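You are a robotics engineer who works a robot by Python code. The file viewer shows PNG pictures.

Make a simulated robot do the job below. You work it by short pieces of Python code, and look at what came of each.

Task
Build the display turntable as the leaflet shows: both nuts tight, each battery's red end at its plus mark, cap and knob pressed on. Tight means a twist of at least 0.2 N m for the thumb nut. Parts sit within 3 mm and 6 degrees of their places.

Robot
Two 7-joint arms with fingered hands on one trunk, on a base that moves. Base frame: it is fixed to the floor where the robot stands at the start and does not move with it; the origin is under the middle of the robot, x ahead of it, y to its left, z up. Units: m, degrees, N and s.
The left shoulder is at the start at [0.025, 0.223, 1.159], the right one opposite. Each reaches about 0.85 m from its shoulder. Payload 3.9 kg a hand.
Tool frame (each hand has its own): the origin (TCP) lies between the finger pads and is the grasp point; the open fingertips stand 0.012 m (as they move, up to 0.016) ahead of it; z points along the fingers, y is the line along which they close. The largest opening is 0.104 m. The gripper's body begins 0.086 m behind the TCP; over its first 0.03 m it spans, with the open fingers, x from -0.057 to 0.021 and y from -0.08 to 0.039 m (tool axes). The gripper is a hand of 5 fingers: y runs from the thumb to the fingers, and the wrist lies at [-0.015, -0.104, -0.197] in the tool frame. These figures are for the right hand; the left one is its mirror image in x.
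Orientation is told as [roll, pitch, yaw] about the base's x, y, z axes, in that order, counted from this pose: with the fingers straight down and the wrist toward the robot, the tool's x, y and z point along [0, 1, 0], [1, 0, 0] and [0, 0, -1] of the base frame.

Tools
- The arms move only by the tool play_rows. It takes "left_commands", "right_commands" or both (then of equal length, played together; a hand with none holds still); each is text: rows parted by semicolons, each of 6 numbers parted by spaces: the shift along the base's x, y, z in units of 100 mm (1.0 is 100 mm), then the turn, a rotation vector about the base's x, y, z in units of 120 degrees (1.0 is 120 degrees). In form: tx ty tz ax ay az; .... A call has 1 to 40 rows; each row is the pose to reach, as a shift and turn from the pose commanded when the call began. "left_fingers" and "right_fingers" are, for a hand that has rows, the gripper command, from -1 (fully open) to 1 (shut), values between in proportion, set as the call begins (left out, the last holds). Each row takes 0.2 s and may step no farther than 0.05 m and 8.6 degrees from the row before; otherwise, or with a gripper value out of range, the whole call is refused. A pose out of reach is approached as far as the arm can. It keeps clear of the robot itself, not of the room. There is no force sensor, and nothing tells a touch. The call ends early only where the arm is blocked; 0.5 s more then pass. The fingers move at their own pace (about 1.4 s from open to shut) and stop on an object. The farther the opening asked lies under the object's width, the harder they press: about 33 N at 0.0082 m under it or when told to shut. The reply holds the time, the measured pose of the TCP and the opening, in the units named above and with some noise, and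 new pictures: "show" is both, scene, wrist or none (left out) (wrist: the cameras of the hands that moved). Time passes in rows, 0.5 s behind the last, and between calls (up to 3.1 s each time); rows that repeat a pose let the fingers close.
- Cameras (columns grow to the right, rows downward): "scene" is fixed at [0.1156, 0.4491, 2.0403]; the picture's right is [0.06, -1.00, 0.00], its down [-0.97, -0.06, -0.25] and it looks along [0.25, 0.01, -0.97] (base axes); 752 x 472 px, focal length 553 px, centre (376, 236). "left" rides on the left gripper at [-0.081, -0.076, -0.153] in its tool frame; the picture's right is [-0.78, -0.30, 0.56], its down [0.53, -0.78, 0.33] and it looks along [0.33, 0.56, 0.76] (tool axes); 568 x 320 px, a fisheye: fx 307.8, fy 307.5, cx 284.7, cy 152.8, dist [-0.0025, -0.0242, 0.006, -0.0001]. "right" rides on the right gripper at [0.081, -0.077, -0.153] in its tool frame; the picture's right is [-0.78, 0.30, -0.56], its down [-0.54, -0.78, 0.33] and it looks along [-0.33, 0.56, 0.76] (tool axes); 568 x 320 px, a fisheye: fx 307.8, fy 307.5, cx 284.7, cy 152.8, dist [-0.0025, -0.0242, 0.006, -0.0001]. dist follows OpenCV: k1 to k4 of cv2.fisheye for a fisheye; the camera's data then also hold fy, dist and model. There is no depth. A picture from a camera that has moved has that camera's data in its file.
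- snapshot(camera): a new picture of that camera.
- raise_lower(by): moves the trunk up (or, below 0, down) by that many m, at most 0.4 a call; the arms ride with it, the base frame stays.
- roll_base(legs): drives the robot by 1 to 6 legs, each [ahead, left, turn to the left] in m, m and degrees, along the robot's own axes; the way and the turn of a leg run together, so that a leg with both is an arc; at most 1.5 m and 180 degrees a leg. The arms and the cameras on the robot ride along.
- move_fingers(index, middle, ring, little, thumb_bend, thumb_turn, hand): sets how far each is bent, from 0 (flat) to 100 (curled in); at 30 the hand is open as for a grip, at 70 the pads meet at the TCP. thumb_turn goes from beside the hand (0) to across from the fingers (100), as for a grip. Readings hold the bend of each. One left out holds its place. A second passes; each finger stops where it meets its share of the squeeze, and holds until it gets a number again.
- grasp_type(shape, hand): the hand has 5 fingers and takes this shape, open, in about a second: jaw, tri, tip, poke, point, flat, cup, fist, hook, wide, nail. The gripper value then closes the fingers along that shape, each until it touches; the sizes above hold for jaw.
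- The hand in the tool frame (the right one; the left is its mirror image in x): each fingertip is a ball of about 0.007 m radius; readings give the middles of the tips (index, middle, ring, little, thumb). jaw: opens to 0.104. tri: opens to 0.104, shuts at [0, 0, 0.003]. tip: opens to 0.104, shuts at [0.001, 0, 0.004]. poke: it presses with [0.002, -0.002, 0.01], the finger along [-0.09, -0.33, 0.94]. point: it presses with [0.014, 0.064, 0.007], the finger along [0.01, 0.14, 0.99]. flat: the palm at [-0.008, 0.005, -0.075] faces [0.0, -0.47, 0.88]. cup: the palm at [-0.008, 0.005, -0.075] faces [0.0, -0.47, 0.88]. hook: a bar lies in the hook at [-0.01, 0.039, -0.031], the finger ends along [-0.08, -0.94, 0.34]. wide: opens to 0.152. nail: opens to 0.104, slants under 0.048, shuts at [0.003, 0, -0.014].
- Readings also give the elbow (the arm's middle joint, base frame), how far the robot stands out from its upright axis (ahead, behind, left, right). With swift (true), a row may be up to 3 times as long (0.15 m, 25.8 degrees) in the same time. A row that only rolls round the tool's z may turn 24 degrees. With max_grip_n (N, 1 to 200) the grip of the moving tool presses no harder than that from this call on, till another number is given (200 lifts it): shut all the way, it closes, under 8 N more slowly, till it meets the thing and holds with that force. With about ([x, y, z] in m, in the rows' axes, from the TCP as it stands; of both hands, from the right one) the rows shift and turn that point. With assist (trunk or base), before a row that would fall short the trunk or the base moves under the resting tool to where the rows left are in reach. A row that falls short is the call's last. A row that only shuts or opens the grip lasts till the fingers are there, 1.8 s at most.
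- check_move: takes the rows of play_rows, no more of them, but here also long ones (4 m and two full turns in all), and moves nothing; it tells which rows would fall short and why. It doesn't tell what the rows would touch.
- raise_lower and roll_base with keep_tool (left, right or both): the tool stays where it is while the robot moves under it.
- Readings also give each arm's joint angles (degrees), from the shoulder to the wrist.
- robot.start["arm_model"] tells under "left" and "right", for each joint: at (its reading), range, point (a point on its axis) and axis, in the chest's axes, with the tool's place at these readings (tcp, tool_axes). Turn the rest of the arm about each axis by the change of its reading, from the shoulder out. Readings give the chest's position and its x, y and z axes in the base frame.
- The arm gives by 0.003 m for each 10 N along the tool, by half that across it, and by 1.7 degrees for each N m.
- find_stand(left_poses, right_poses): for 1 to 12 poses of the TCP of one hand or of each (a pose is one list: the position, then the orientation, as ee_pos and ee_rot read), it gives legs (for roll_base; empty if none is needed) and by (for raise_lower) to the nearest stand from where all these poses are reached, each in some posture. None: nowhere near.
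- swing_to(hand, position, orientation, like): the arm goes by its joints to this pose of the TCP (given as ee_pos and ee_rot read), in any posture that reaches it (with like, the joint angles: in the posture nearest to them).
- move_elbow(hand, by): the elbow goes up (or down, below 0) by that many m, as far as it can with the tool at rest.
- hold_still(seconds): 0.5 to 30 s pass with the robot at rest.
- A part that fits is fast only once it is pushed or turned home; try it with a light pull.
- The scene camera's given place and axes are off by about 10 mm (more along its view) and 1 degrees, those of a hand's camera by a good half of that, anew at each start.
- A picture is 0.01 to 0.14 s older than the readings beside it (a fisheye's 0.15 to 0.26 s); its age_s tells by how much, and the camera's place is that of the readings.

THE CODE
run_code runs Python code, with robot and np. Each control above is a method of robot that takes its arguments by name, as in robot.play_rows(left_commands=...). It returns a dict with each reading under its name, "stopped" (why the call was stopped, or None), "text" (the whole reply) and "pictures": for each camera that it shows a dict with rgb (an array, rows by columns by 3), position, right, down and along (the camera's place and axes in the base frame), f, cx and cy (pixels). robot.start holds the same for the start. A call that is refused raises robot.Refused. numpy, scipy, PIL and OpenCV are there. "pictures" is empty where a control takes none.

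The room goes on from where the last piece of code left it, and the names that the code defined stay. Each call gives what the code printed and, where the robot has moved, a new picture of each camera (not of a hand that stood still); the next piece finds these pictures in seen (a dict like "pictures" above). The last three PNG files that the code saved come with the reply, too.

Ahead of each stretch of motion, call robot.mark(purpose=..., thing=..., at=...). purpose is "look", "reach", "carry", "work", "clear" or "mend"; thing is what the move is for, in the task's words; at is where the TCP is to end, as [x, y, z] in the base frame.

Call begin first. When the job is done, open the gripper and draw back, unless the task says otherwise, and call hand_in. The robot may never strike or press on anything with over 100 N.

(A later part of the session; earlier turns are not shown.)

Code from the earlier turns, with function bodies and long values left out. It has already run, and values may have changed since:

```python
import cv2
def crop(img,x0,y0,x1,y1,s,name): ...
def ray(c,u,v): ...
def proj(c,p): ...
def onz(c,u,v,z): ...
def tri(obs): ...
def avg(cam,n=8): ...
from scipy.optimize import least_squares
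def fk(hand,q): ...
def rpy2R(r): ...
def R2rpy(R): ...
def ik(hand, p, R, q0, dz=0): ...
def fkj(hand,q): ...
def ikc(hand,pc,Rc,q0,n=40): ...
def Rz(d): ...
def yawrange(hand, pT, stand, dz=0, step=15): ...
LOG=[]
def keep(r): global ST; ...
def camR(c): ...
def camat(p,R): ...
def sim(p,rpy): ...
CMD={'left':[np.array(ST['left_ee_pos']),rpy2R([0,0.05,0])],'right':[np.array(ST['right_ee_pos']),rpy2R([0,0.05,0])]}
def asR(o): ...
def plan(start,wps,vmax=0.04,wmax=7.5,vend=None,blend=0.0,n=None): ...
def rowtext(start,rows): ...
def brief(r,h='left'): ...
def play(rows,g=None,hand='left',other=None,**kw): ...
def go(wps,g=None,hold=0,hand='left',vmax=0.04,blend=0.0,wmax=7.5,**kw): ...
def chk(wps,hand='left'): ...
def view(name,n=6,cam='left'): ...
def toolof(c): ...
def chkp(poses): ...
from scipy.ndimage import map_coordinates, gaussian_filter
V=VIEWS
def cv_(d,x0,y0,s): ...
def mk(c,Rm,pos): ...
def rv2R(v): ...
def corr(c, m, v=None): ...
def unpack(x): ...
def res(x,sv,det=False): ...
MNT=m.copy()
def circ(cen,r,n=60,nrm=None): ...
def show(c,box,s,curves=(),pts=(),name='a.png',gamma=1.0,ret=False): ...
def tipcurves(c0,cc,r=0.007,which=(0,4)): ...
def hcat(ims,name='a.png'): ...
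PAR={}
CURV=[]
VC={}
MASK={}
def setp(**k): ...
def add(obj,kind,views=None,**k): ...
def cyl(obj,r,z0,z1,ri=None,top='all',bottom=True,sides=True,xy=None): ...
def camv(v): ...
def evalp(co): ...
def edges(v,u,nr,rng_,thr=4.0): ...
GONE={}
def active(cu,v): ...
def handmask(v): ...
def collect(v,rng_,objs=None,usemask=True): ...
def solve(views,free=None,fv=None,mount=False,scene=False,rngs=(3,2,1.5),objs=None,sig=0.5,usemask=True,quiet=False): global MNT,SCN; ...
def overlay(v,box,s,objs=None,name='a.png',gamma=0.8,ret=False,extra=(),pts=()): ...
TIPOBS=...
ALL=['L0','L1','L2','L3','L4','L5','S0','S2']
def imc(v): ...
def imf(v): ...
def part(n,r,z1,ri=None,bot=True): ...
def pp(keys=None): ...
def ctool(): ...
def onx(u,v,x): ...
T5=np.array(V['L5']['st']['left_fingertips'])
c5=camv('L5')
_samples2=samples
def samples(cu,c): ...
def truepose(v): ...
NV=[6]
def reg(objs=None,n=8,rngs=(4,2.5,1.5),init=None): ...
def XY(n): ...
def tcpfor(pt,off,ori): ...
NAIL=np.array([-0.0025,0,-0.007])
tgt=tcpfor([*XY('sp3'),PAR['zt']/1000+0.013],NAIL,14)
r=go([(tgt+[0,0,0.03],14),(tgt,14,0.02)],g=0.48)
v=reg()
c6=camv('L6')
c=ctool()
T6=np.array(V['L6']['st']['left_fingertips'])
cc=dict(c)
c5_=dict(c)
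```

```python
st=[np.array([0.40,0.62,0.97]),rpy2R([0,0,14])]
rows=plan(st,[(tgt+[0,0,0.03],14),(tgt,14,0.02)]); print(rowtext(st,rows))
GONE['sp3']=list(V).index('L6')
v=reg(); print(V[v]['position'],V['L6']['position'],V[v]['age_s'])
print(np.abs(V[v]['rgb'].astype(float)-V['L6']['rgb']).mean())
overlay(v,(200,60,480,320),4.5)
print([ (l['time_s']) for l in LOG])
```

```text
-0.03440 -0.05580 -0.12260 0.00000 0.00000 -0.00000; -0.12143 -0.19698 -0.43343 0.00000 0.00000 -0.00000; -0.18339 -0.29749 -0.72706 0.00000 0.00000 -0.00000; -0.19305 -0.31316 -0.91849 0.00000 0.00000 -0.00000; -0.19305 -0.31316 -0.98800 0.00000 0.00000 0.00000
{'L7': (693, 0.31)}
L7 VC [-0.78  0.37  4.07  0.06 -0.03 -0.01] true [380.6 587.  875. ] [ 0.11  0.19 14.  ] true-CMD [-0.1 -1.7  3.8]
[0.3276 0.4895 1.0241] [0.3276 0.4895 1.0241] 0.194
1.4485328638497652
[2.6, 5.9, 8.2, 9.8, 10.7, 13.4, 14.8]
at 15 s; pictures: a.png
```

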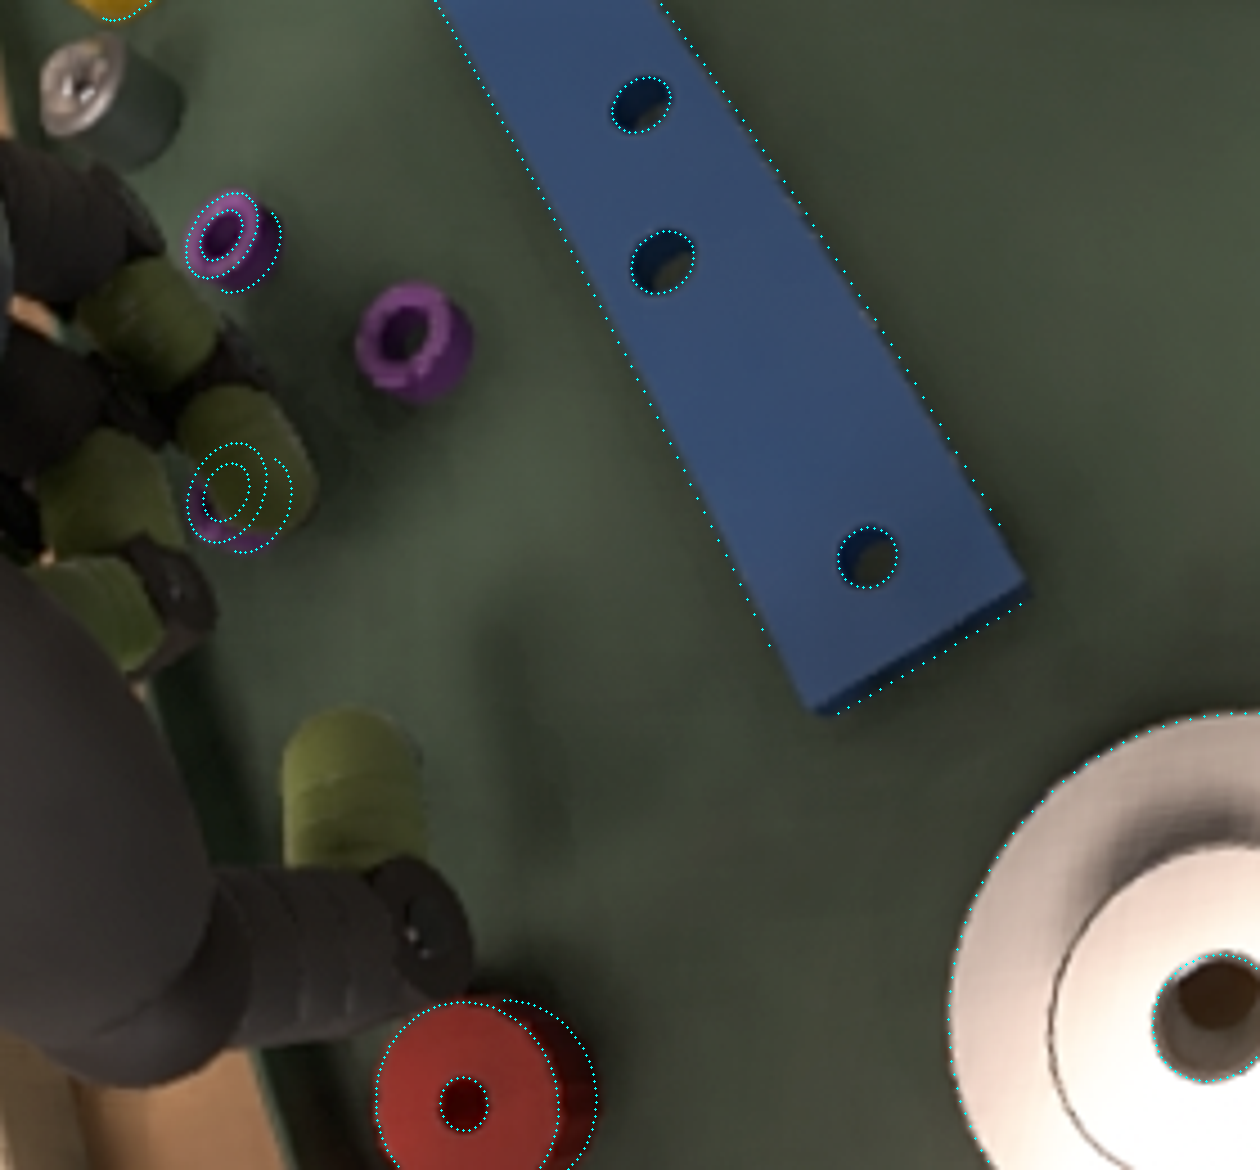

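```python
def since(v): return ['L%d'%i for i in range(int(v[1:]),600)]
setp(sp4_x=427.3,sp4_y=576.8); n0=len(CURV); part('sp4','sp_r','sp_z','sp_ri')
for cu in CURV[n0:]: cu['views']=since('L6')
solve(['L6'],free=['sp4_x','sp4_y'],rngs=(2,1.5)); pp(['sp4'])
tgt=tcpfor([*XY('sp4'),PAR['zt']/1000+0.012],NAIL,14); print(tgt)
robot.mark(purpose="mend",thing="first purple spacer",at=tgt.round(3).tolist())
mid=(CMD['left'][0]+tgt)/2+[0,0,0.008]
r=go([(mid,14,0.02),(tgt,14,0.015)],hold=1); print(r['left_fingertips'])
v=reg(); overlay(v,(200,60,480,320),4.5)
```

```text
{'L6': (797, 0.31)}
sp4_x=427.1 sp4_y=576.9
[0.4265 0.5793 0.8702]
t 16.0 left pos [0.4266, 0.5789, 0.8707] rot [0.0, 0.3, 14.0] err mm [ 0.1 -0.4  0.5] deg [-0.1  0.3  0. ] w 0.0269 | stopped: None
   q [7.0, 38.0, -8.4, 112.4, 20.4, -78.1, 33.7] elbow [0.0466, 0.6606, 0.9839] chest [-0.0435, 0.2381, 1.2418] bend [71.0, 93.0, 95.0, 96.0, 50.0, 100.0]
[[-0.0021, 0.0207, -0.0138], [0.0088, -0.0039, -0.047], [0.0251, -0.0069, -0.0553], [0.0372, -0.0077, -0.0625], [-0.0015, -0.0206, -0.0154]]
{'L8': (462, 0.39)}
L8 VC [-1.55  0.8   1.4   0.06  0.03  0.01] true [423.9 579.3 870.6] [ 0.16  0.45 14.01] true-CMD [-2.6  0.   0.4]
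at 16 s; pictures: scene, left, a.png
```

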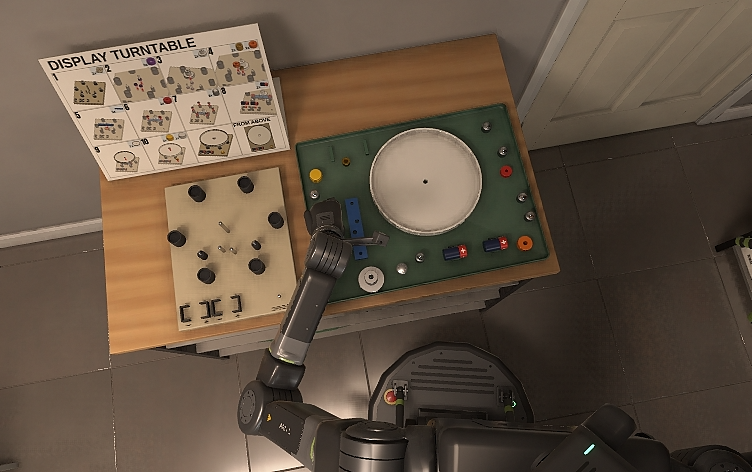

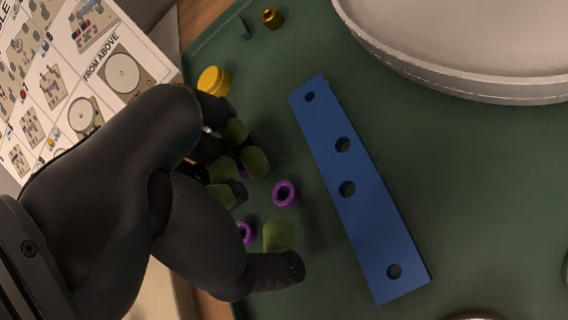

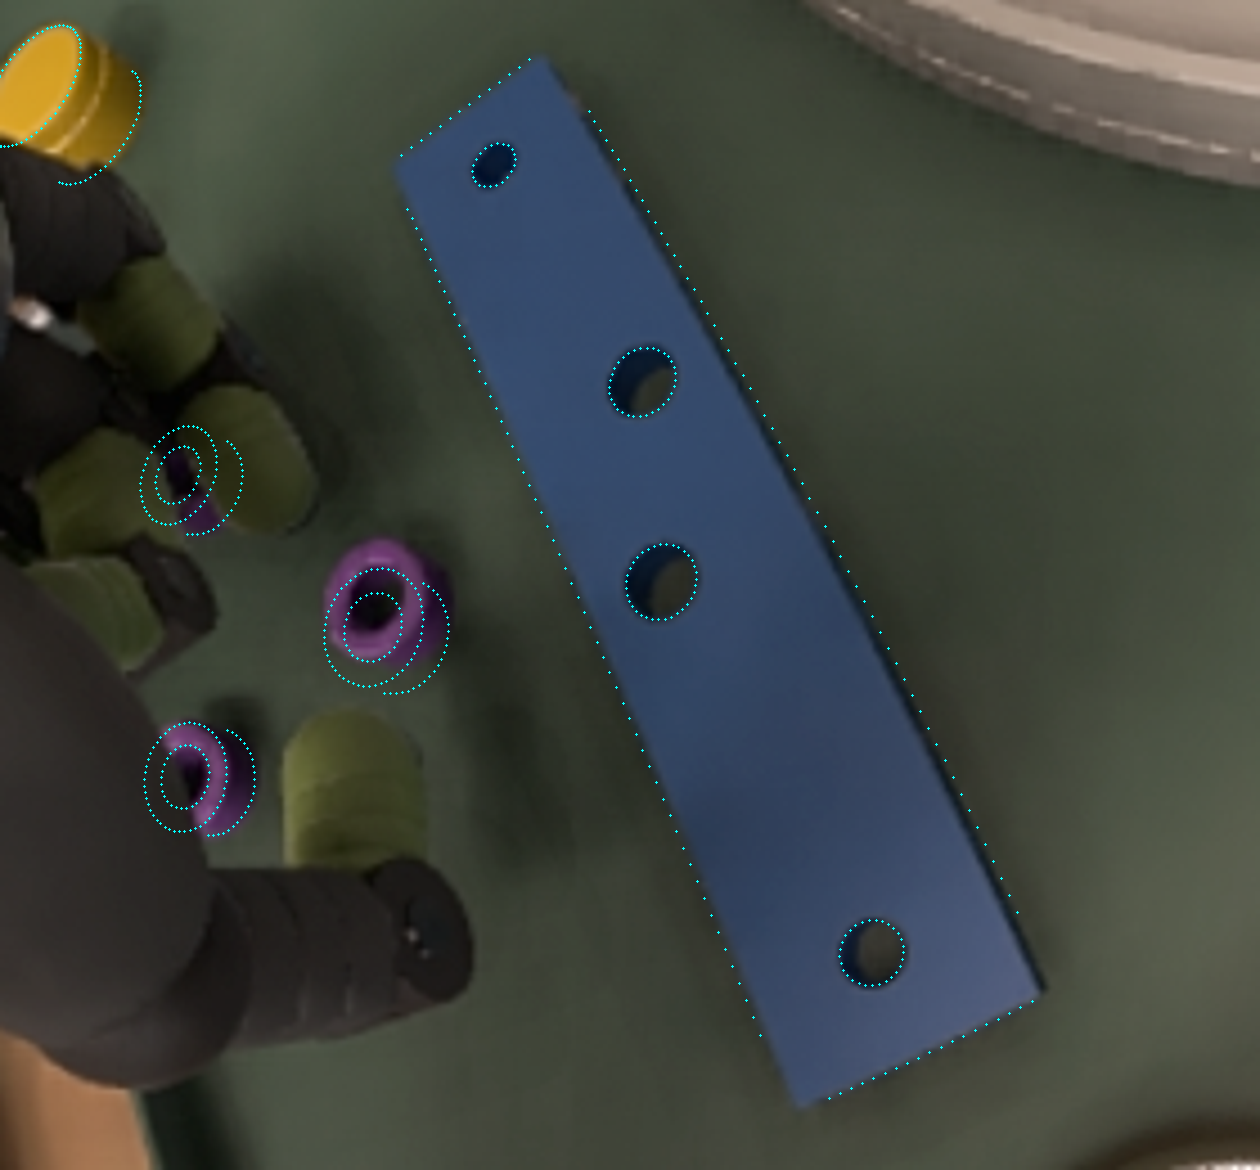

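```python
def dropobj(*ns): CURV[:]=[c for c in CURV if c['obj'] not in ns]
dropobj('sp4'); setp(sp4_x=430.5,sp4_y=576.2); n0=len(CURV); part('sp4','sp_r','sp_z','sp_ri')
for cu in CURV[n0:]: cu['views']=since('L8')
for cu in CURV:
    if cu['kind']=='edge': cu['ch']=None; cu['z0']='bar_z'; cu['thr']=3
solve(['L8'],free=['sp4_x','sp4_y'],fv=[],rngs=(3,2))
T6=np.array(V['L6']['st']['left_fingertips'])
TIPOBS+=[(T6[0],np.array([200+290/5-.5,110+286/5-.5]),1.5),(T6[4],np.array([200+393/5-.5,110+616/5-.5]),1.5)]
ALL=['L0','L1','L2','L3','L4','L5','L6','L8','S0','S2']
SVV={'L6':3.0,'L5':1.5,'L2':1.5,'L3':1.5}
import inspect
sd=solve(ALL,mount=True,scene=True,rngs=(2,1.5,1.5))
print('mount',MNT)
for v in ALL[:-2]: print(v,VC[v].round(2))
pp(['zt','zb','sp','bar','pin','shaft','h'])
p,R=truepose('L8'); print(p,R2rpy(R),'spacer in tool',R.T@(np.r_[XY('sp4'),PAR['zt']/1000]-p)*1000)
overlay('L8',(200,60,480,320),4.5)
```

```text
{'L8': (525, 0.44)}
{'L0': (333, 0.13), 'L1': (678, 0.15), 'L2': (271, 0.1), 'L3': (995, 0.12), 'L4': (1018, 0.13), 'L5': (980, 0.15), 'L6': (697, 0.14), 'L8': (522, 0.15), 'S0': (343, 0.1), 'S2': (321, 0.12)}
mount [ 4.1451  4.0773  7.3781 -0.1188 -0.3858  0.4379]
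L0 [-0.15 -1.48 -0.76 -0.01  0.06 -0.02]
L1 [ 0.28  1.16 -0.58  0.04  0.01  0.12]
L2 [ 0.59  1.68 -0.53  0.13  0.04 -0.02]
L3 [-0.1   0.05  0.21 -0.05 -0.05  0.03]
L4 [ 0.19 -0.27 -1.3   0.04  0.03 -0.03]
L5 [ 0.19 -1.51  0.59 -0.05 -0.04  0.03]
L6 [-0.24 -0.11  2.56 -0.06 -0.03 -0.  ]
L8 [-0.69  0.47 -0.22  0.04  0.03 -0.05]
zt=861.4 zb=878.6 sp_r=7.9 sp_ri=4.6 sp_z=868.0 pin_r=3.9 pin_z=910.4 shaft_z=942.1 bar_z=868.7 hE_r=3.6 hM_r=4.6 hub_r=13.0 hub_ri=5.2 hub_z=902.3 h1_x=488.8 h1_y=548.4 h2_x=447.8 h2_y=534.0 h3_x=422.2 h3_y=536.7 h4_x=375.1 h4_y=520.6 pinL_x=360.8 pinL_y=819.1 pinR_x=358.5 pinR_y=793.6 shaft_x=405.6 shaft_y=814.9 sp1_x=462.0 sp1_y=609.9 sp2_x=415.0 sp2_y=611.8 sp3_x=382.4 sp3_y=586.7 sp4_x=432.3 sp4_y=576.8
[0.4247 0.579  0.8689] [ 0.1491  0.4588 13.9523] spacer in tool [-3.9401  6.8716  7.5112]
at 16 s; pictures: a.png
```

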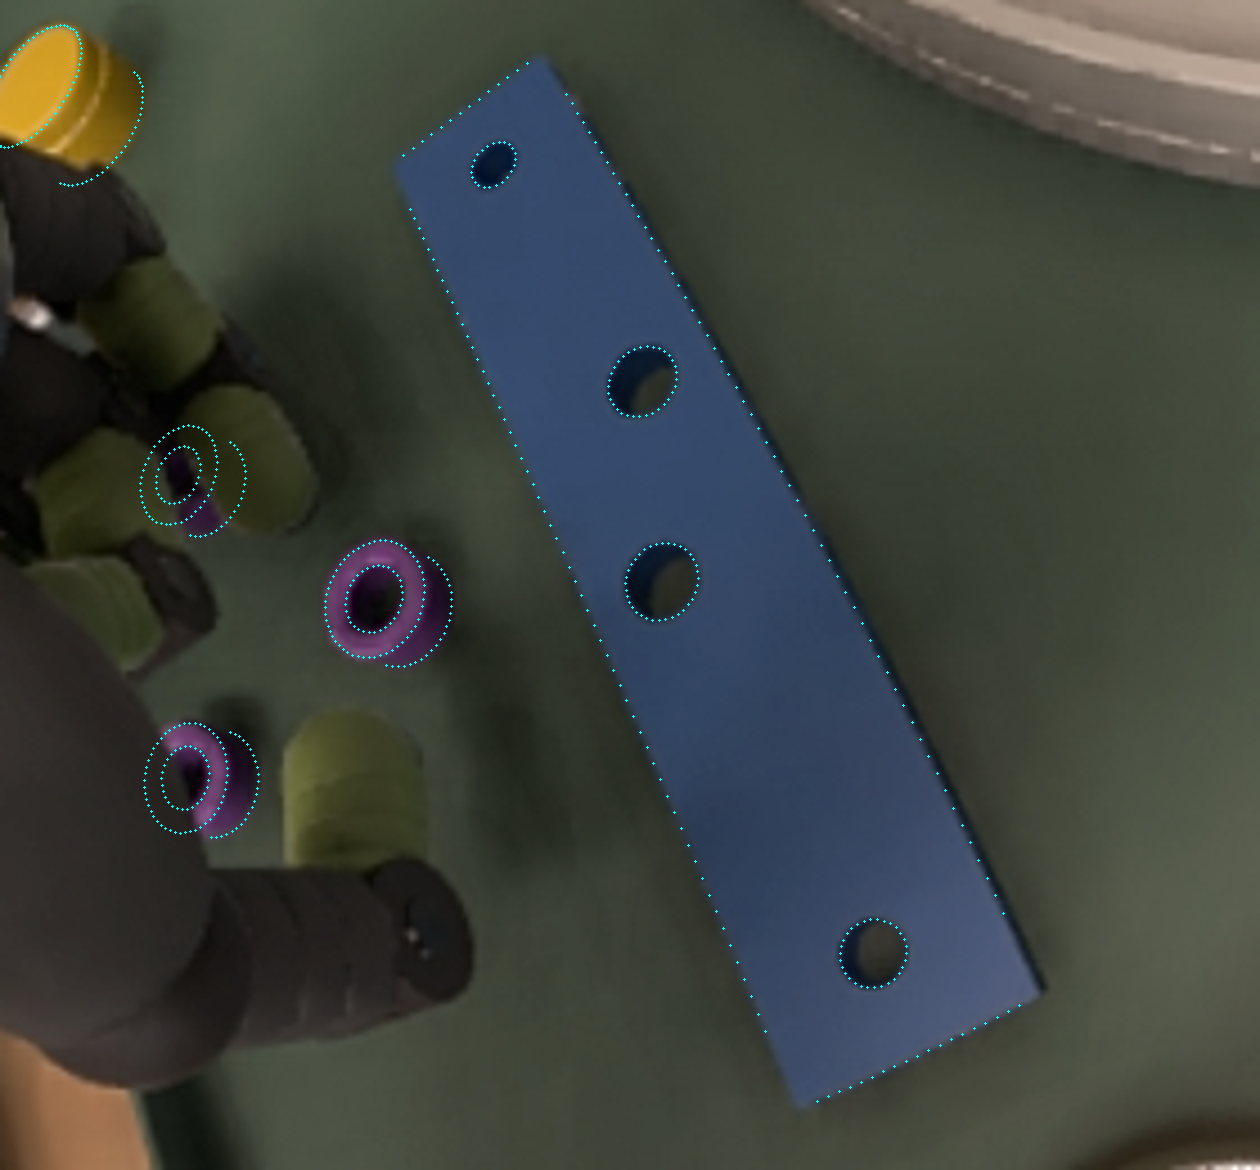

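```python
NAIL=np.array([-0.0022,0,-0.007])
def shift_for(v,ptworld,off):
    p,R=truepose(v); return np.array(ptworld)-(p+R@np.array(off))
d=shift_for('L8',[*XY('sp4'),PAR['zt']/1000],NAIL); print(d)
p0=CMD['left'][0].copy()
robot.mark(purpose="reach",thing="first purple spacer",at=(p0+d).round(3).tolist())
r=go([(p0+[d[0],d[1],-0.004],None,0.008),(p0+d,None,0.006)],hold=1); print(r['left_fingertips'])
v=reg(); p,R=truepose(v); print('spacer in tool',R.T@(np.r_[XY('sp4'),PAR['zt']/1000]-p)*1000)
overlay(v,(210,120,350,300),7,gamma=0.6)
```

```text
[ 0.007  -0.     -0.0146]
t 17.3 left pos [0.4341, 0.5786, 0.8557] rot [-0.1, 0.1, 14.0] err mm [ 0.6 -0.7  0.1] deg [-0.1  0.1  0. ] w 0.0273 | stopped: None
   q [7.5, 36.9, -9.5, 109.4, 19.3, -75.6, 33.3] elbow [0.0464, 0.6582, 0.9824] chest [-0.0436, 0.238, 1.2418] bend [71.0, 93.0, 95.0, 96.0, 50.0, 100.0]
[[-0.0021, 0.0207, -0.0138], [0.0088, -0.0039, -0.047], [0.0251, -0.0069, -0.0553], [0.0372, -0.0077, -0.0625], [-0.0015, -0.0206, -0.0154]]
{'L9': (483, 0.15)}
L9 VC [ 1.04  0.07 -0.72  0.04  0.07  0.06] true [435.2 578.5 855.1] [ 0.03  0.3  13.98] true-CMD [ 1.7 -0.7 -0.5]
spacer in tool [-0.9492 -3.2586 -6.2169]
at 17 s; pictures: scene, left, a.png
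```

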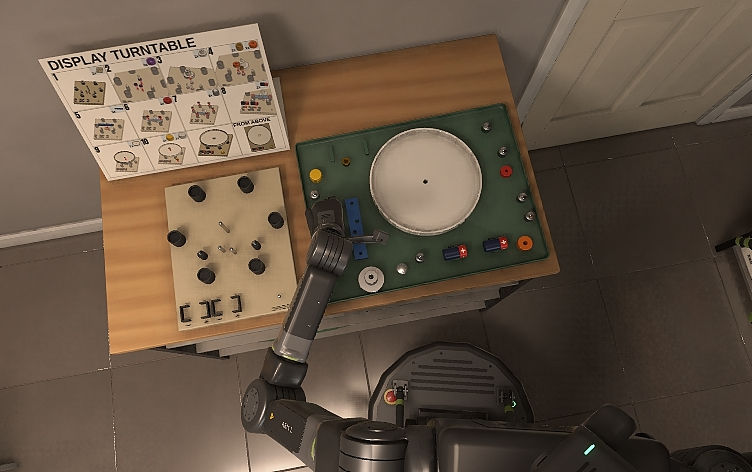

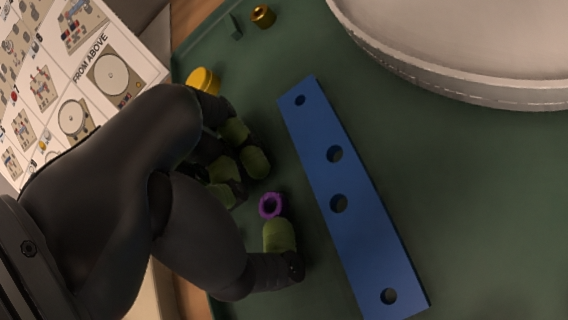

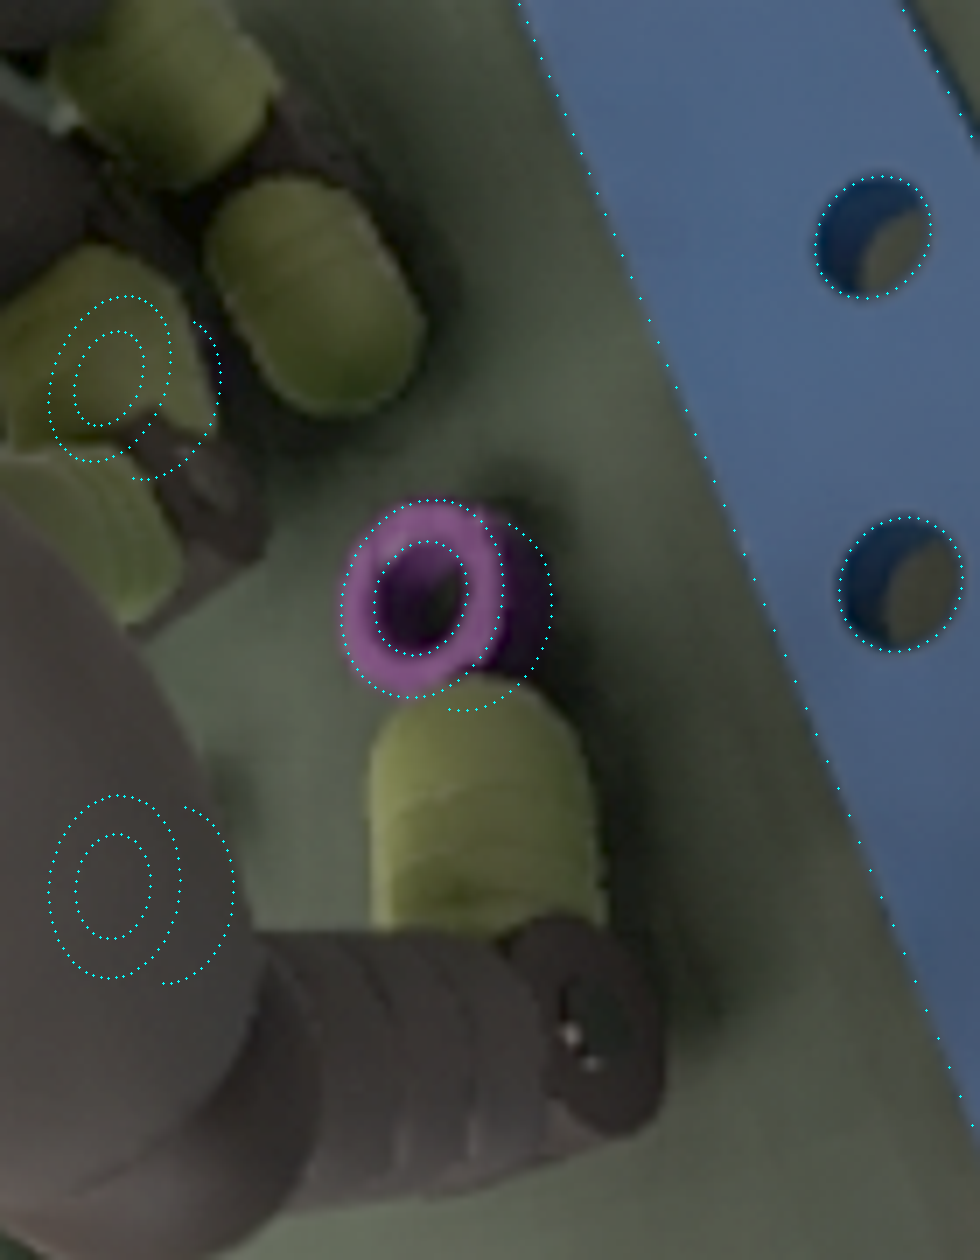

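```python
p0=CMD['left'][0].copy(); R=CMD['left'][1]
r=go([(p0+R@np.array([0.001,-0.002,0.0015]),None,0.004)]); print(r['left_fingertips'])
r=play([tuple(CMD['left'])],g=1,max_grip_n=5); print(r['left_fingertips'])
v=reg(); p,R=truepose(v); print('spacer in tool',R.T@(np.r_[XY('sp4'),PAR['zt']/1000]-p)*1000)
overlay(v,(210,120,350,300),7,gamma=0.6)
```

```text
t 17.9 left pos [0.4319, 0.5787, 0.8562] rot [-0.1, -0.2, 14.0] err mm [ 0.6 -1.1  2.1] deg [-0.  -0.2 -0. ] w 0.0269 | stopped: None
   q [6.9, 37.0, -9.2, 109.8, 19.2, -75.2, 33.4] elbow [0.0446, 0.6575, 0.9824] chest [-0.0444, 0.238, 1.2409] bend [71.0, 93.0, 95.0, 96.0, 50.0, 100.0]
[[-0.0021, 0.0207, -0.0138], [0.0088, -0.0039, -0.047], [0.0251, -0.0069, -0.0553], [0.0372, -0.0077, -0.0625], [-0.0015, -0.0206, -0.0154]]
t 18.7 left pos [0.4299, 0.5794, 0.8564] rot [0.0, -0.1, 14.0] err mm [-1.4 -0.4  2.3] deg [ 0.  -0.1  0. ] w 0.0159 | stopped: None
   q [6.8, 37.0, -9.2, 109.8, 19.2, -75.3, 33.4] elbow [0.0441, 0.6553, 0.9836] chest [-0.0446, 0.2381, 1.2408] bend [74.0, 93.0, 95.0, 96.0, 50.0, 100.0]
[[-0.0027, 0.0132, -0.0129], [0.0093, -0.0042, -0.0481], [0.0251, -0.0069, -0.0553], [0.0372, -0.0077, -0.0625], [-0.002, -0.0155, -0.0148]]
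{'L10': (433, 0.12)}
L10 VC [1.12 1.48 0.63 0.   0.03 0.01] true [432.8 579.  855. ] [-0.04  0.05 14.02] true-CMD [ 1.5 -0.8  0.9]
spacer in tool [-1.9636 -1.0226 -6.3458]
at 19 s; pictures: scene, left, a.png
```

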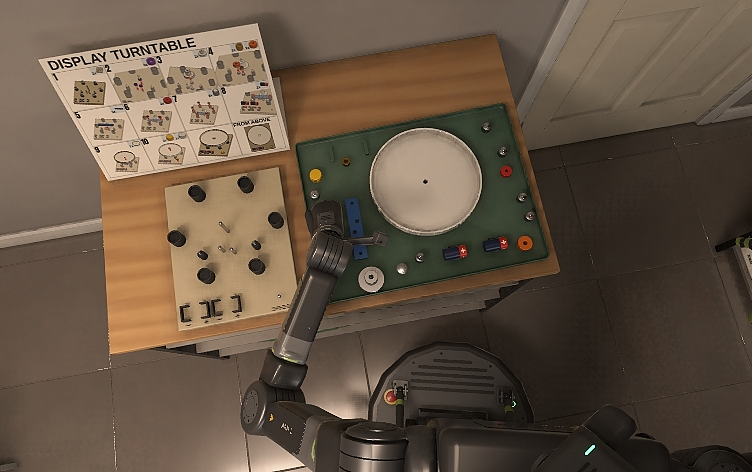

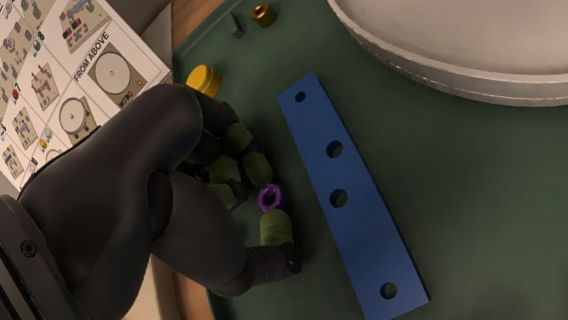

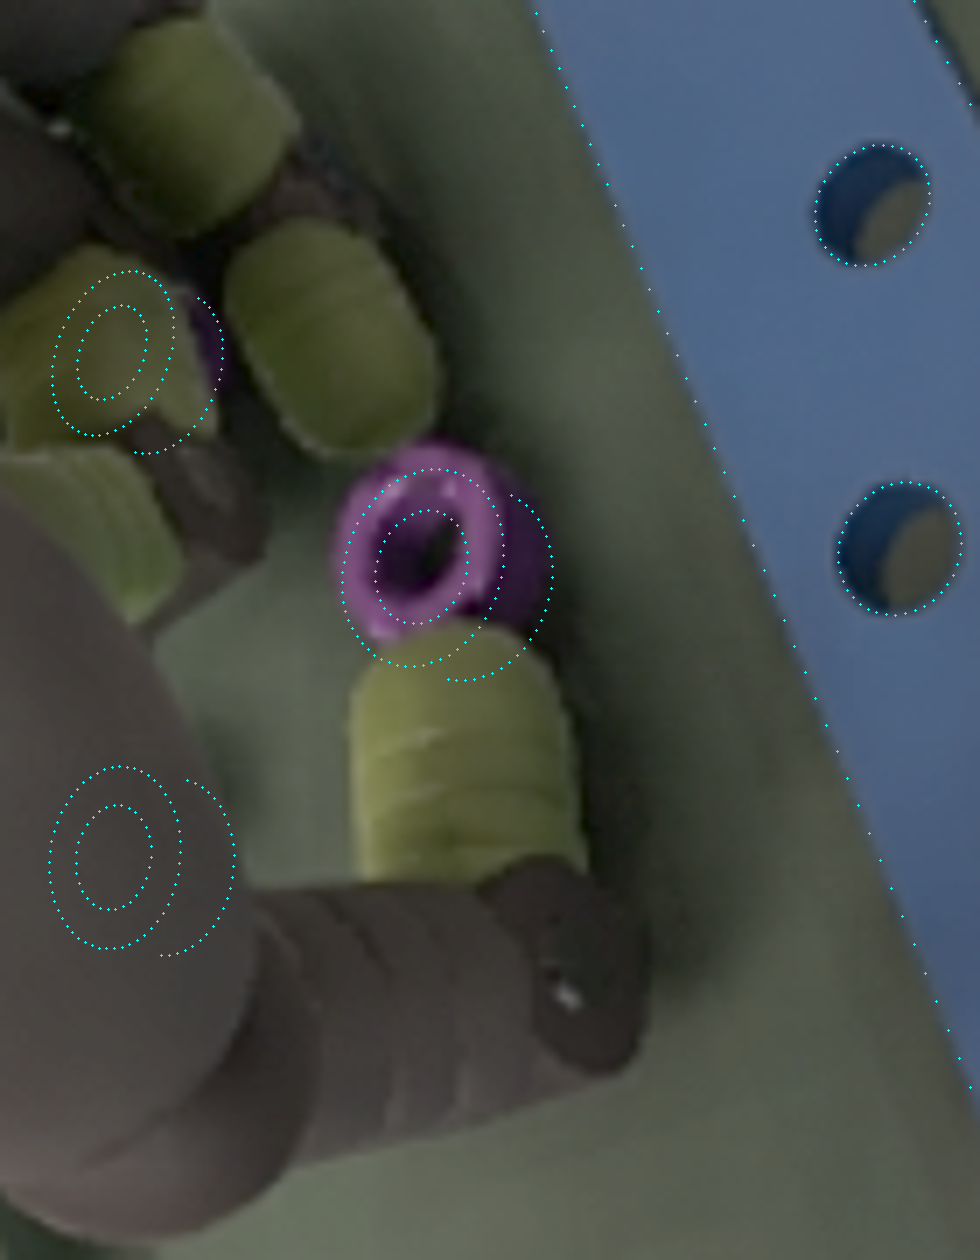

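```python
GONE['sp4']=len(V)
p0=CMD['left'][0].copy()
HELD=np.array([-0.002,0.0005,-0.0065])
tgt=tcpfor([*XY('shaft'),(PAR['shaft_z']+4+9)/1000],HELD,14); print(tgt)
robot.mark(purpose="carry",thing="first purple spacer",at=tgt.round(3).tolist())
r=go([(p0+[0,0,0.024],None,0.008),(p0+[-0.003,0.03,0.09],None,0.035),(tgt+[0,-0.03,0.018],14),(tgt+[0,0,0.004],14,0.02),(tgt,14,0.004)],hold=1); print(r['left_fingertips'])
v=reg(); 
overlay(v,(200,100,420,320),5.5,gamma=0.7)
```

```text
[0.4046 0.8167 0.9486]
t 22.5 left pos [0.4042, 0.8154, 0.9512] rot [-0.1, -0.1, 14.0] err mm [-0.4 -1.3  2.6] deg [-0.1 -0.1 -0. ] w 0.0113 | stopped: None
   q [1.1, 55.6, 20.4, 92.0, 51.9, -71.5, 3.8] elbow [0.0182, 0.7367, 1.061] chest [-0.0441, 0.2379, 1.2413] bend [74.0, 97.0, 99.0, 100.0, 50.0, 100.0]
[[-0.0034, 0.0119, -0.0137], [0.0086, -0.004, -0.0528], [0.0249, -0.0062, -0.0614], [0.0377, -0.0067, -0.0672], [-0.002, -0.0136, -0.0154]]
{'L11': (766, 0.2)}
L11 VC [ 0.69  2.39 -0.7   0.07 -0.03 -0.01] true [404.1 817.4 948.9] [-0.01 -0.06 14.03] true-CMD [-0.5  0.7  0.3]
at 23 s; pictures: scene, left, a.png
```

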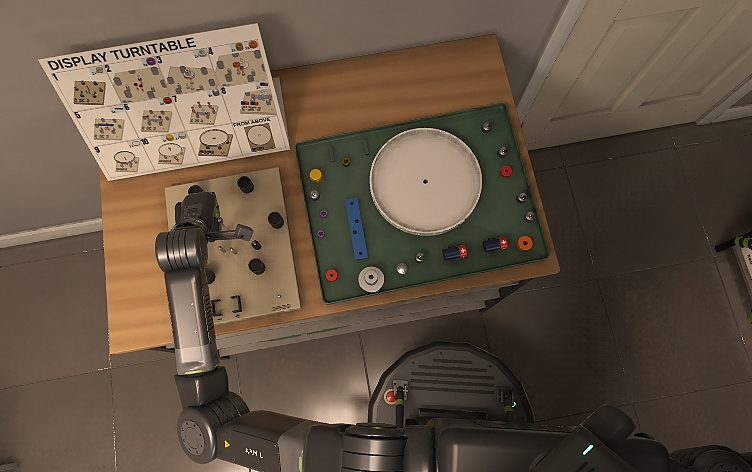

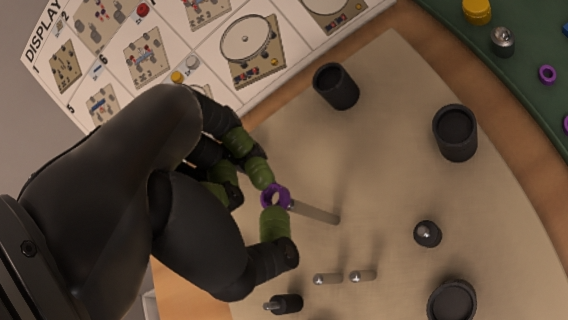

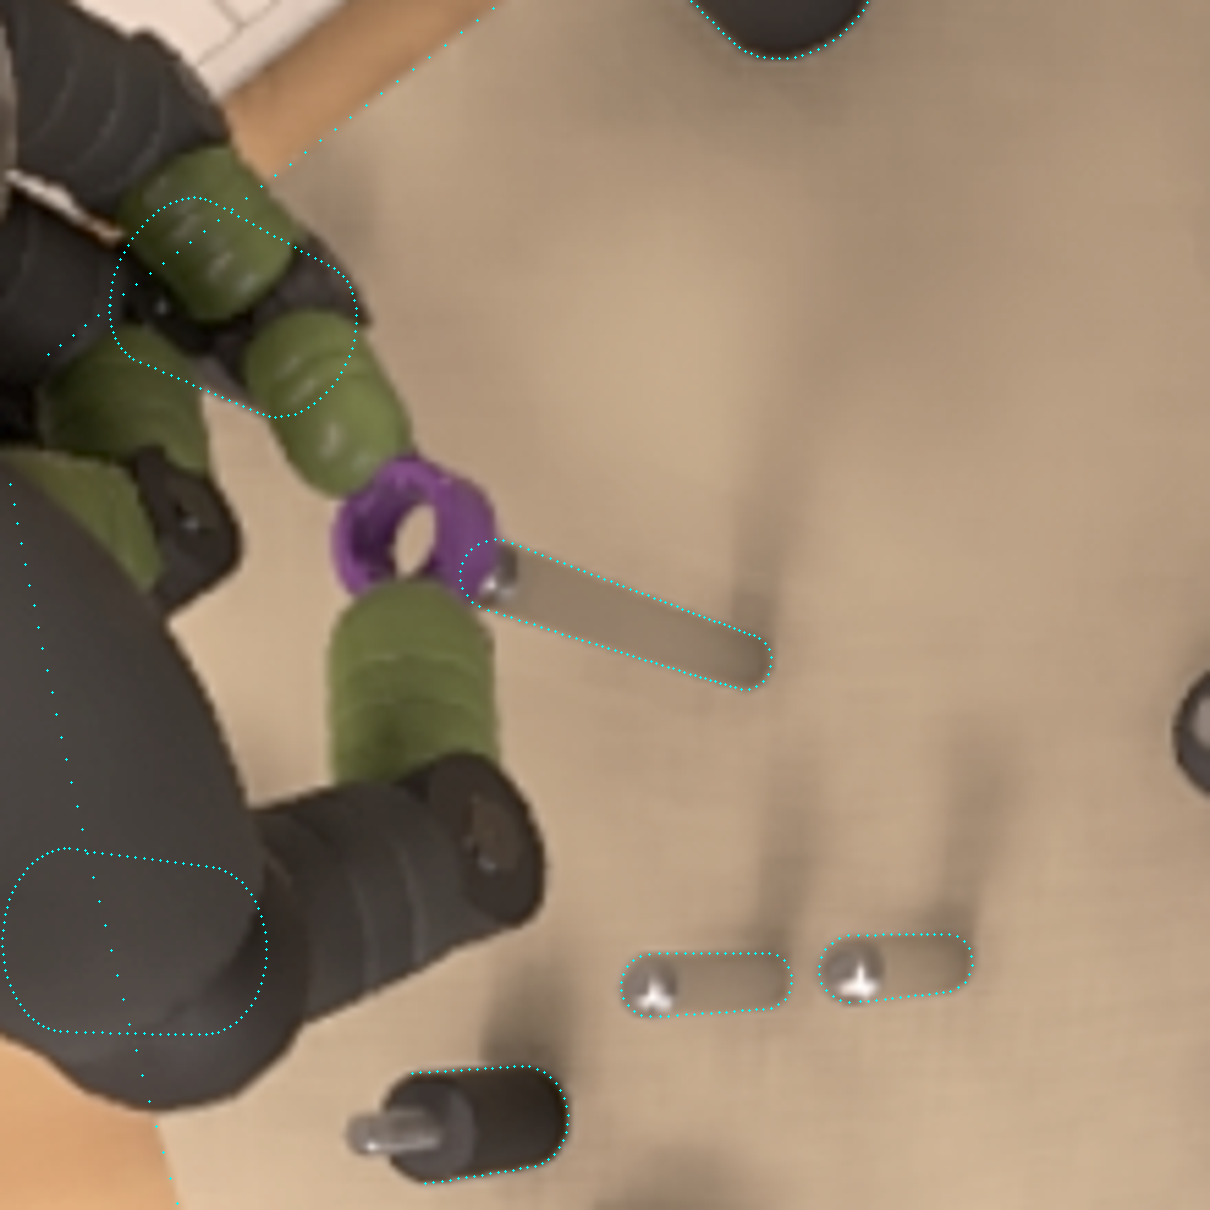

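```python
setp(O=0)
FLIP=np.diag([1.,-1,-1])   # object frame z up -> tool frame z down
def objR(po): return rv2R(np.radians([po[3],po[4],0]))@FLIP@Rz(po[5] if len(po)>5 else 0)
def camobj(v,po):
    c=ctool(); Ro=objR(po); t=np.array(po[:3])/1000
    d=mk(c,Ro.T@camR(c),Ro.T@(c['position']-t)); d['rgb']=V[v]['rgb']; return d
def C(kind,**k):
    d=dict(kind=kind,x='O',y='O')
    for a,b in k.items():
        if a in('z','r','z0','z1','x','y') and not isinstance(b,str): PAR['#%g'%b]=float(b); b='#%g'%b
        d[a]=b
    return d
def padmask(v,grow=2):
    im=gaussian_filter(V[v]['rgb'].astype(float),(.6,.6,0)); r_,g_,b_=im.transpose(2,0,1)
    m=((g_>r_*1.0)&(g_>b_*1.45)&(g_>22)).astype(np.uint8); m[:,345:]=0
    m=cv2.morphologyEx(m,cv2.MORPH_OPEN,np.ones((3,3),np.uint8))
    return cv2.dilate(m,np.ones((2*grow+1,)*2,np.uint8))
def fitobj(v,curves,po,sd,rngs=(3,2,1.5,1.2),mask=None,zoom=None,name='a.png',gamma=0.6,ret=False,extra=()):
    po=np.array(po,float); mu=po.copy(); sd=np.array(sd,float); mask=padmask(v) if mask is None else mask
    for rg in rngs:
        c=camobj(v,po); Ps=[];Ns=[];Ts=[];Ws=[]
        for cu in curves:
            s=samples(cu,c)
            if s is None: continue
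            P=evalp(s[0]); u=proj(c,P); t2=proj(c,P+s[1]*1e-4)-u; t2/=np.linalg.norm(t2,axis=1)[:,None]; nr=np.c_[t2[:,1],-t2[:,0]]
            ok=(u[:,0]>3)&(u[:,0]<564)&(u[:,1]>3)&(u[:,1]<316); ok[ok]&=mask[u[ok,1].round().astype(int),u[ok,0].round().astype(int)]==0
            if ok.sum()<2: continue
            off,good,g=edges(v,u[ok],nr[ok],rg*cu.get('sr',1),cu.get('thr',3.)); idx=np.where(ok)[0][good]
            Ps.append(P[idx]);Ns.append(nr[idx]);Ts.append(u[idx]+off[good,None]*nr[idx]);Ws.append(np.clip(g[good]/15,0.3,1)*cu.get('w',1))
        P,Nn,Tg,w=map(np.concatenate,(Ps,Ns,Ts,Ws))
        f=lambda q:np.r_[((proj(camobj(v,q),P)-Tg)*Nn).sum(1)*np.sqrt(w)/0.4,(q-mu)/sd]
        s=least_squares(f,po,loss='cauchy',f_scale=1.2); po=s.x
    e=f(po)[:len(P)]*0.4/np.sqrt(w); cov=np.linalg.pinv(s.jac.T@s.jac)
    print('fit',po.round(2),'sd',np.sqrt(np.diag(cov)).round(2),'n',len(P),'med',np.median(np.abs(e)).round(2))
    if zoom:
        c=camobj(v,po); cs=[evalp(s[0]) for s in (samples(cu,c) for cu in curves) if s]
        cw=camv(v); cs+=[(proj(cw,x),(255,255,0)) for x in extra]
        im=show(c,zoom[0],zoom[1],cs+[(Tg,(255,0,0))],name=name,gamma=gamma,ret=ret)
        if ret: return po,im
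    return po
def ringc(r,ri,h,through=True):
    cs=[C('circle',z=h,r=r,part='far'),C('circle',z=h,r=r,part='near',w=.3,sr=.6),C('circle',z=0,r=r,part='near'),C('sides',r=r,z0=0,z1=h),C('circle',z=h,r=ri,part='all',sr=.7,w=.6)]
    if through: cs.append(C('circle',z=0,r=ri,part='far',sr=.7,w=.6))
    return cs
po,im=fitobj('L11',ringc(8,4.6,6.3),[-2,0.5,-6.5,0,0],[3,3,1.5,20,20],zoom=((245,165,315,235),10),ret=True)
hcat([im,show(V['L11'],(245,165,315,235),10,gamma=.6,ret=True)])
po10,im=fitobj('L10',ringc(8,4.6,6.3,False),[-2,0.5,-6.5,0,0],[3,3,1.5,20,20],zoom=((245,165,315,235),10),ret=True)
hcat([im,show(V['L10'],(245,165,315,235),10,gamma=.6,ret=True)],'b.png')
```

```text
fit [-3.42  0.92 -6.22 -1.23  2.42] sd [0.39 0.42 0.67 0.99 0.94] n 83 med 0.13
fit [-3.1   0.17 -8.18 -0.06 -0.82] sd [0.58 0.61 0.92 1.26 0.99] n 97 med 0.22
at 23 s; pictures: a.png, b.png
```

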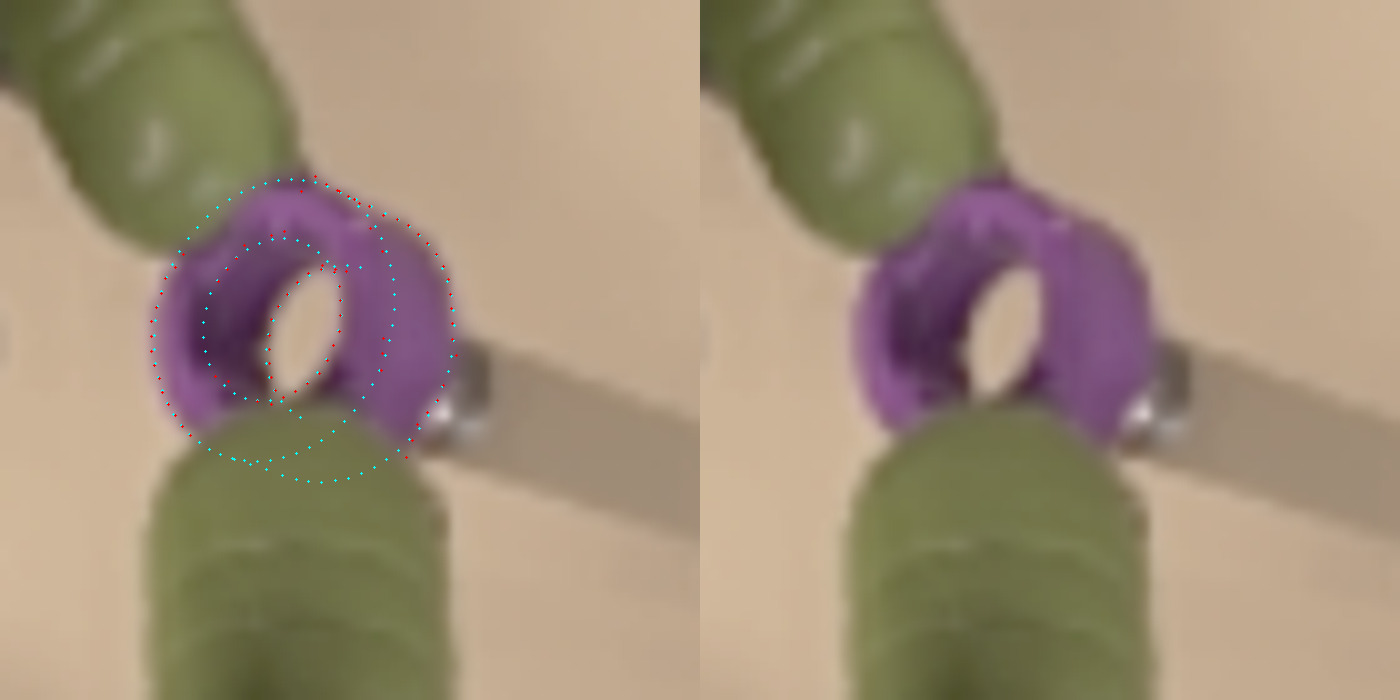

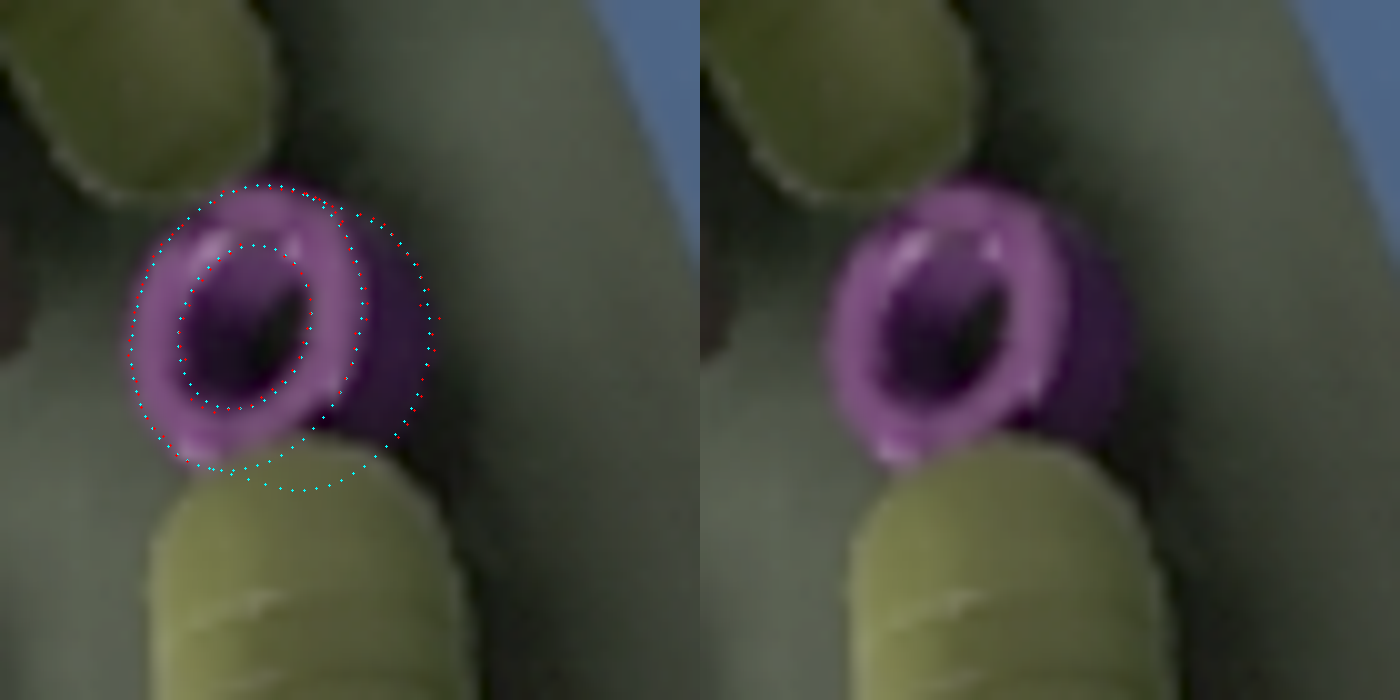

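```python
_hm=handmask
def handmask(v):
    if v in MASK: return MASK[v]
    mm=_hm(v)
    if v[0]=='L' and V[v]['st']['left_gripper_width']<0.09: 
        mm=mm|padmask(v,2)
        if V[v].get('held') is not None:
            cv2.fillConvexPoly(mm,cv2.convexHull(V[v]['held'].astype(np.int32)),1); 
    MASK[v]=mm; return mm
def setheld(v,po,r,h):
    c=camobj(v,po); V[v]['held']=proj(c,np.r_[circ([0,0,-.0015],(r+1.5)/1000),circ([0,0,(h+1.5)/1000],(r+1.5)/1000)]); MASK.pop(v,None)
setheld('L11',po,8,6.3)
ALL=['L0','L1','L2','L3','L4','L5','L6','L8','L9','L11','S0','S2']
sd=solve(ALL,mount=True,scene=True,rngs=(2,1.5))
print('mount',MNT)
for v in ALL[:-2]: print(v,VC[v].round(2))
pp(['zt','zb','sp','cup_','pin','shaft','post'])
def intool(v,pt):
    p,R=truepose(v); return R.T@(np.array(pt)-p)*1000
print('shaft top in tool',intool('L11',[*XY('shaft'),(PAR['shaft_z']+4)/1000]))
print('floor L9',intool('L9',[*XY('sp4'),PAR['zt']/1000]))
po=fitobj('L11',ringc(8,4.6,6.3),[-2,0.5,-5.2,0,0],[3,3,0.3,20,20])
overlay('L11',(240,20,500,320),4.2,gamma=0.7)
```

```text
{'L0': (331, 0.13), 'L1': (680, 0.16), 'L2': (272, 0.1), 'L3': (994, 0.12), 'L4': (1019, 0.14), 'L5': (979, 0.15), 'L6': (697, 0.15), 'L8': (522, 0.15), 'L9': (484, 0.14), 'L11': (762, 0.15), 'S0': (340, 0.1), 'S2': (321, 0.12)}
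mount [ 4.1001  4.144   7.131  -0.128  -0.3849  0.4636]
L0 [-0.2  -1.25 -0.87 -0.02  0.07 -0.02]
L1 [ 0.32  0.93 -0.81  0.01  0.01  0.11]
L2 [ 0.43  1.26 -0.44  0.1   0.05 -0.03]
L3 [-0.2  -0.38  0.36 -0.06 -0.05  0.02]
L4 [ 0.13 -0.68 -1.35  0.03  0.02 -0.04]
L5 [-0.04 -1.69  0.73 -0.06 -0.04  0.02]
L6 [-0.47 -0.21  2.95 -0.07 -0.04 -0.01]
L8 [-1.04  0.37  0.17  0.04  0.02 -0.06]
L9 [ 0.68 -0.03 -0.29  0.04  0.05  0.05]
L11 [ 0.46  1.68 -0.49  0.06 -0.05 -0.  ]
zt=862.3 zb=879.5 cup_r=14.7 cup_ri=12.5 cup_z=911.1 sp_r=7.9 sp_ri=4.6 sp_z=869.0 post_r=7.8 post_z=905.8 pin_r=3.9 pin_z=911.0 shaft_z=943.0 pinL_x=360.4 pinL_y=818.2 pinR_x=358.0 pinR_y=792.6 shaft_x=405.0 shaft_y=813.9 sp1_x=461.2 sp1_y=609.4 sp2_x=414.4 sp2_y=611.4 sp3_x=381.8 sp3_y=586.3 postL_x=345.7 postL_y=859.1 postR_x=374.4 postR_y=745.6 sp4_x=431.6 sp4_y=576.5
shaft top in tool [-2.9927  0.3947  2.1109]
floor L9 [-1.1054 -3.666  -6.7319]
fit [-2.81  1.4  -5.34 -1.66  2.58] sd [0.2  0.22 0.33 0.97 0.95] n 85 med 0.15
at 23 s; pictures: a.png
```

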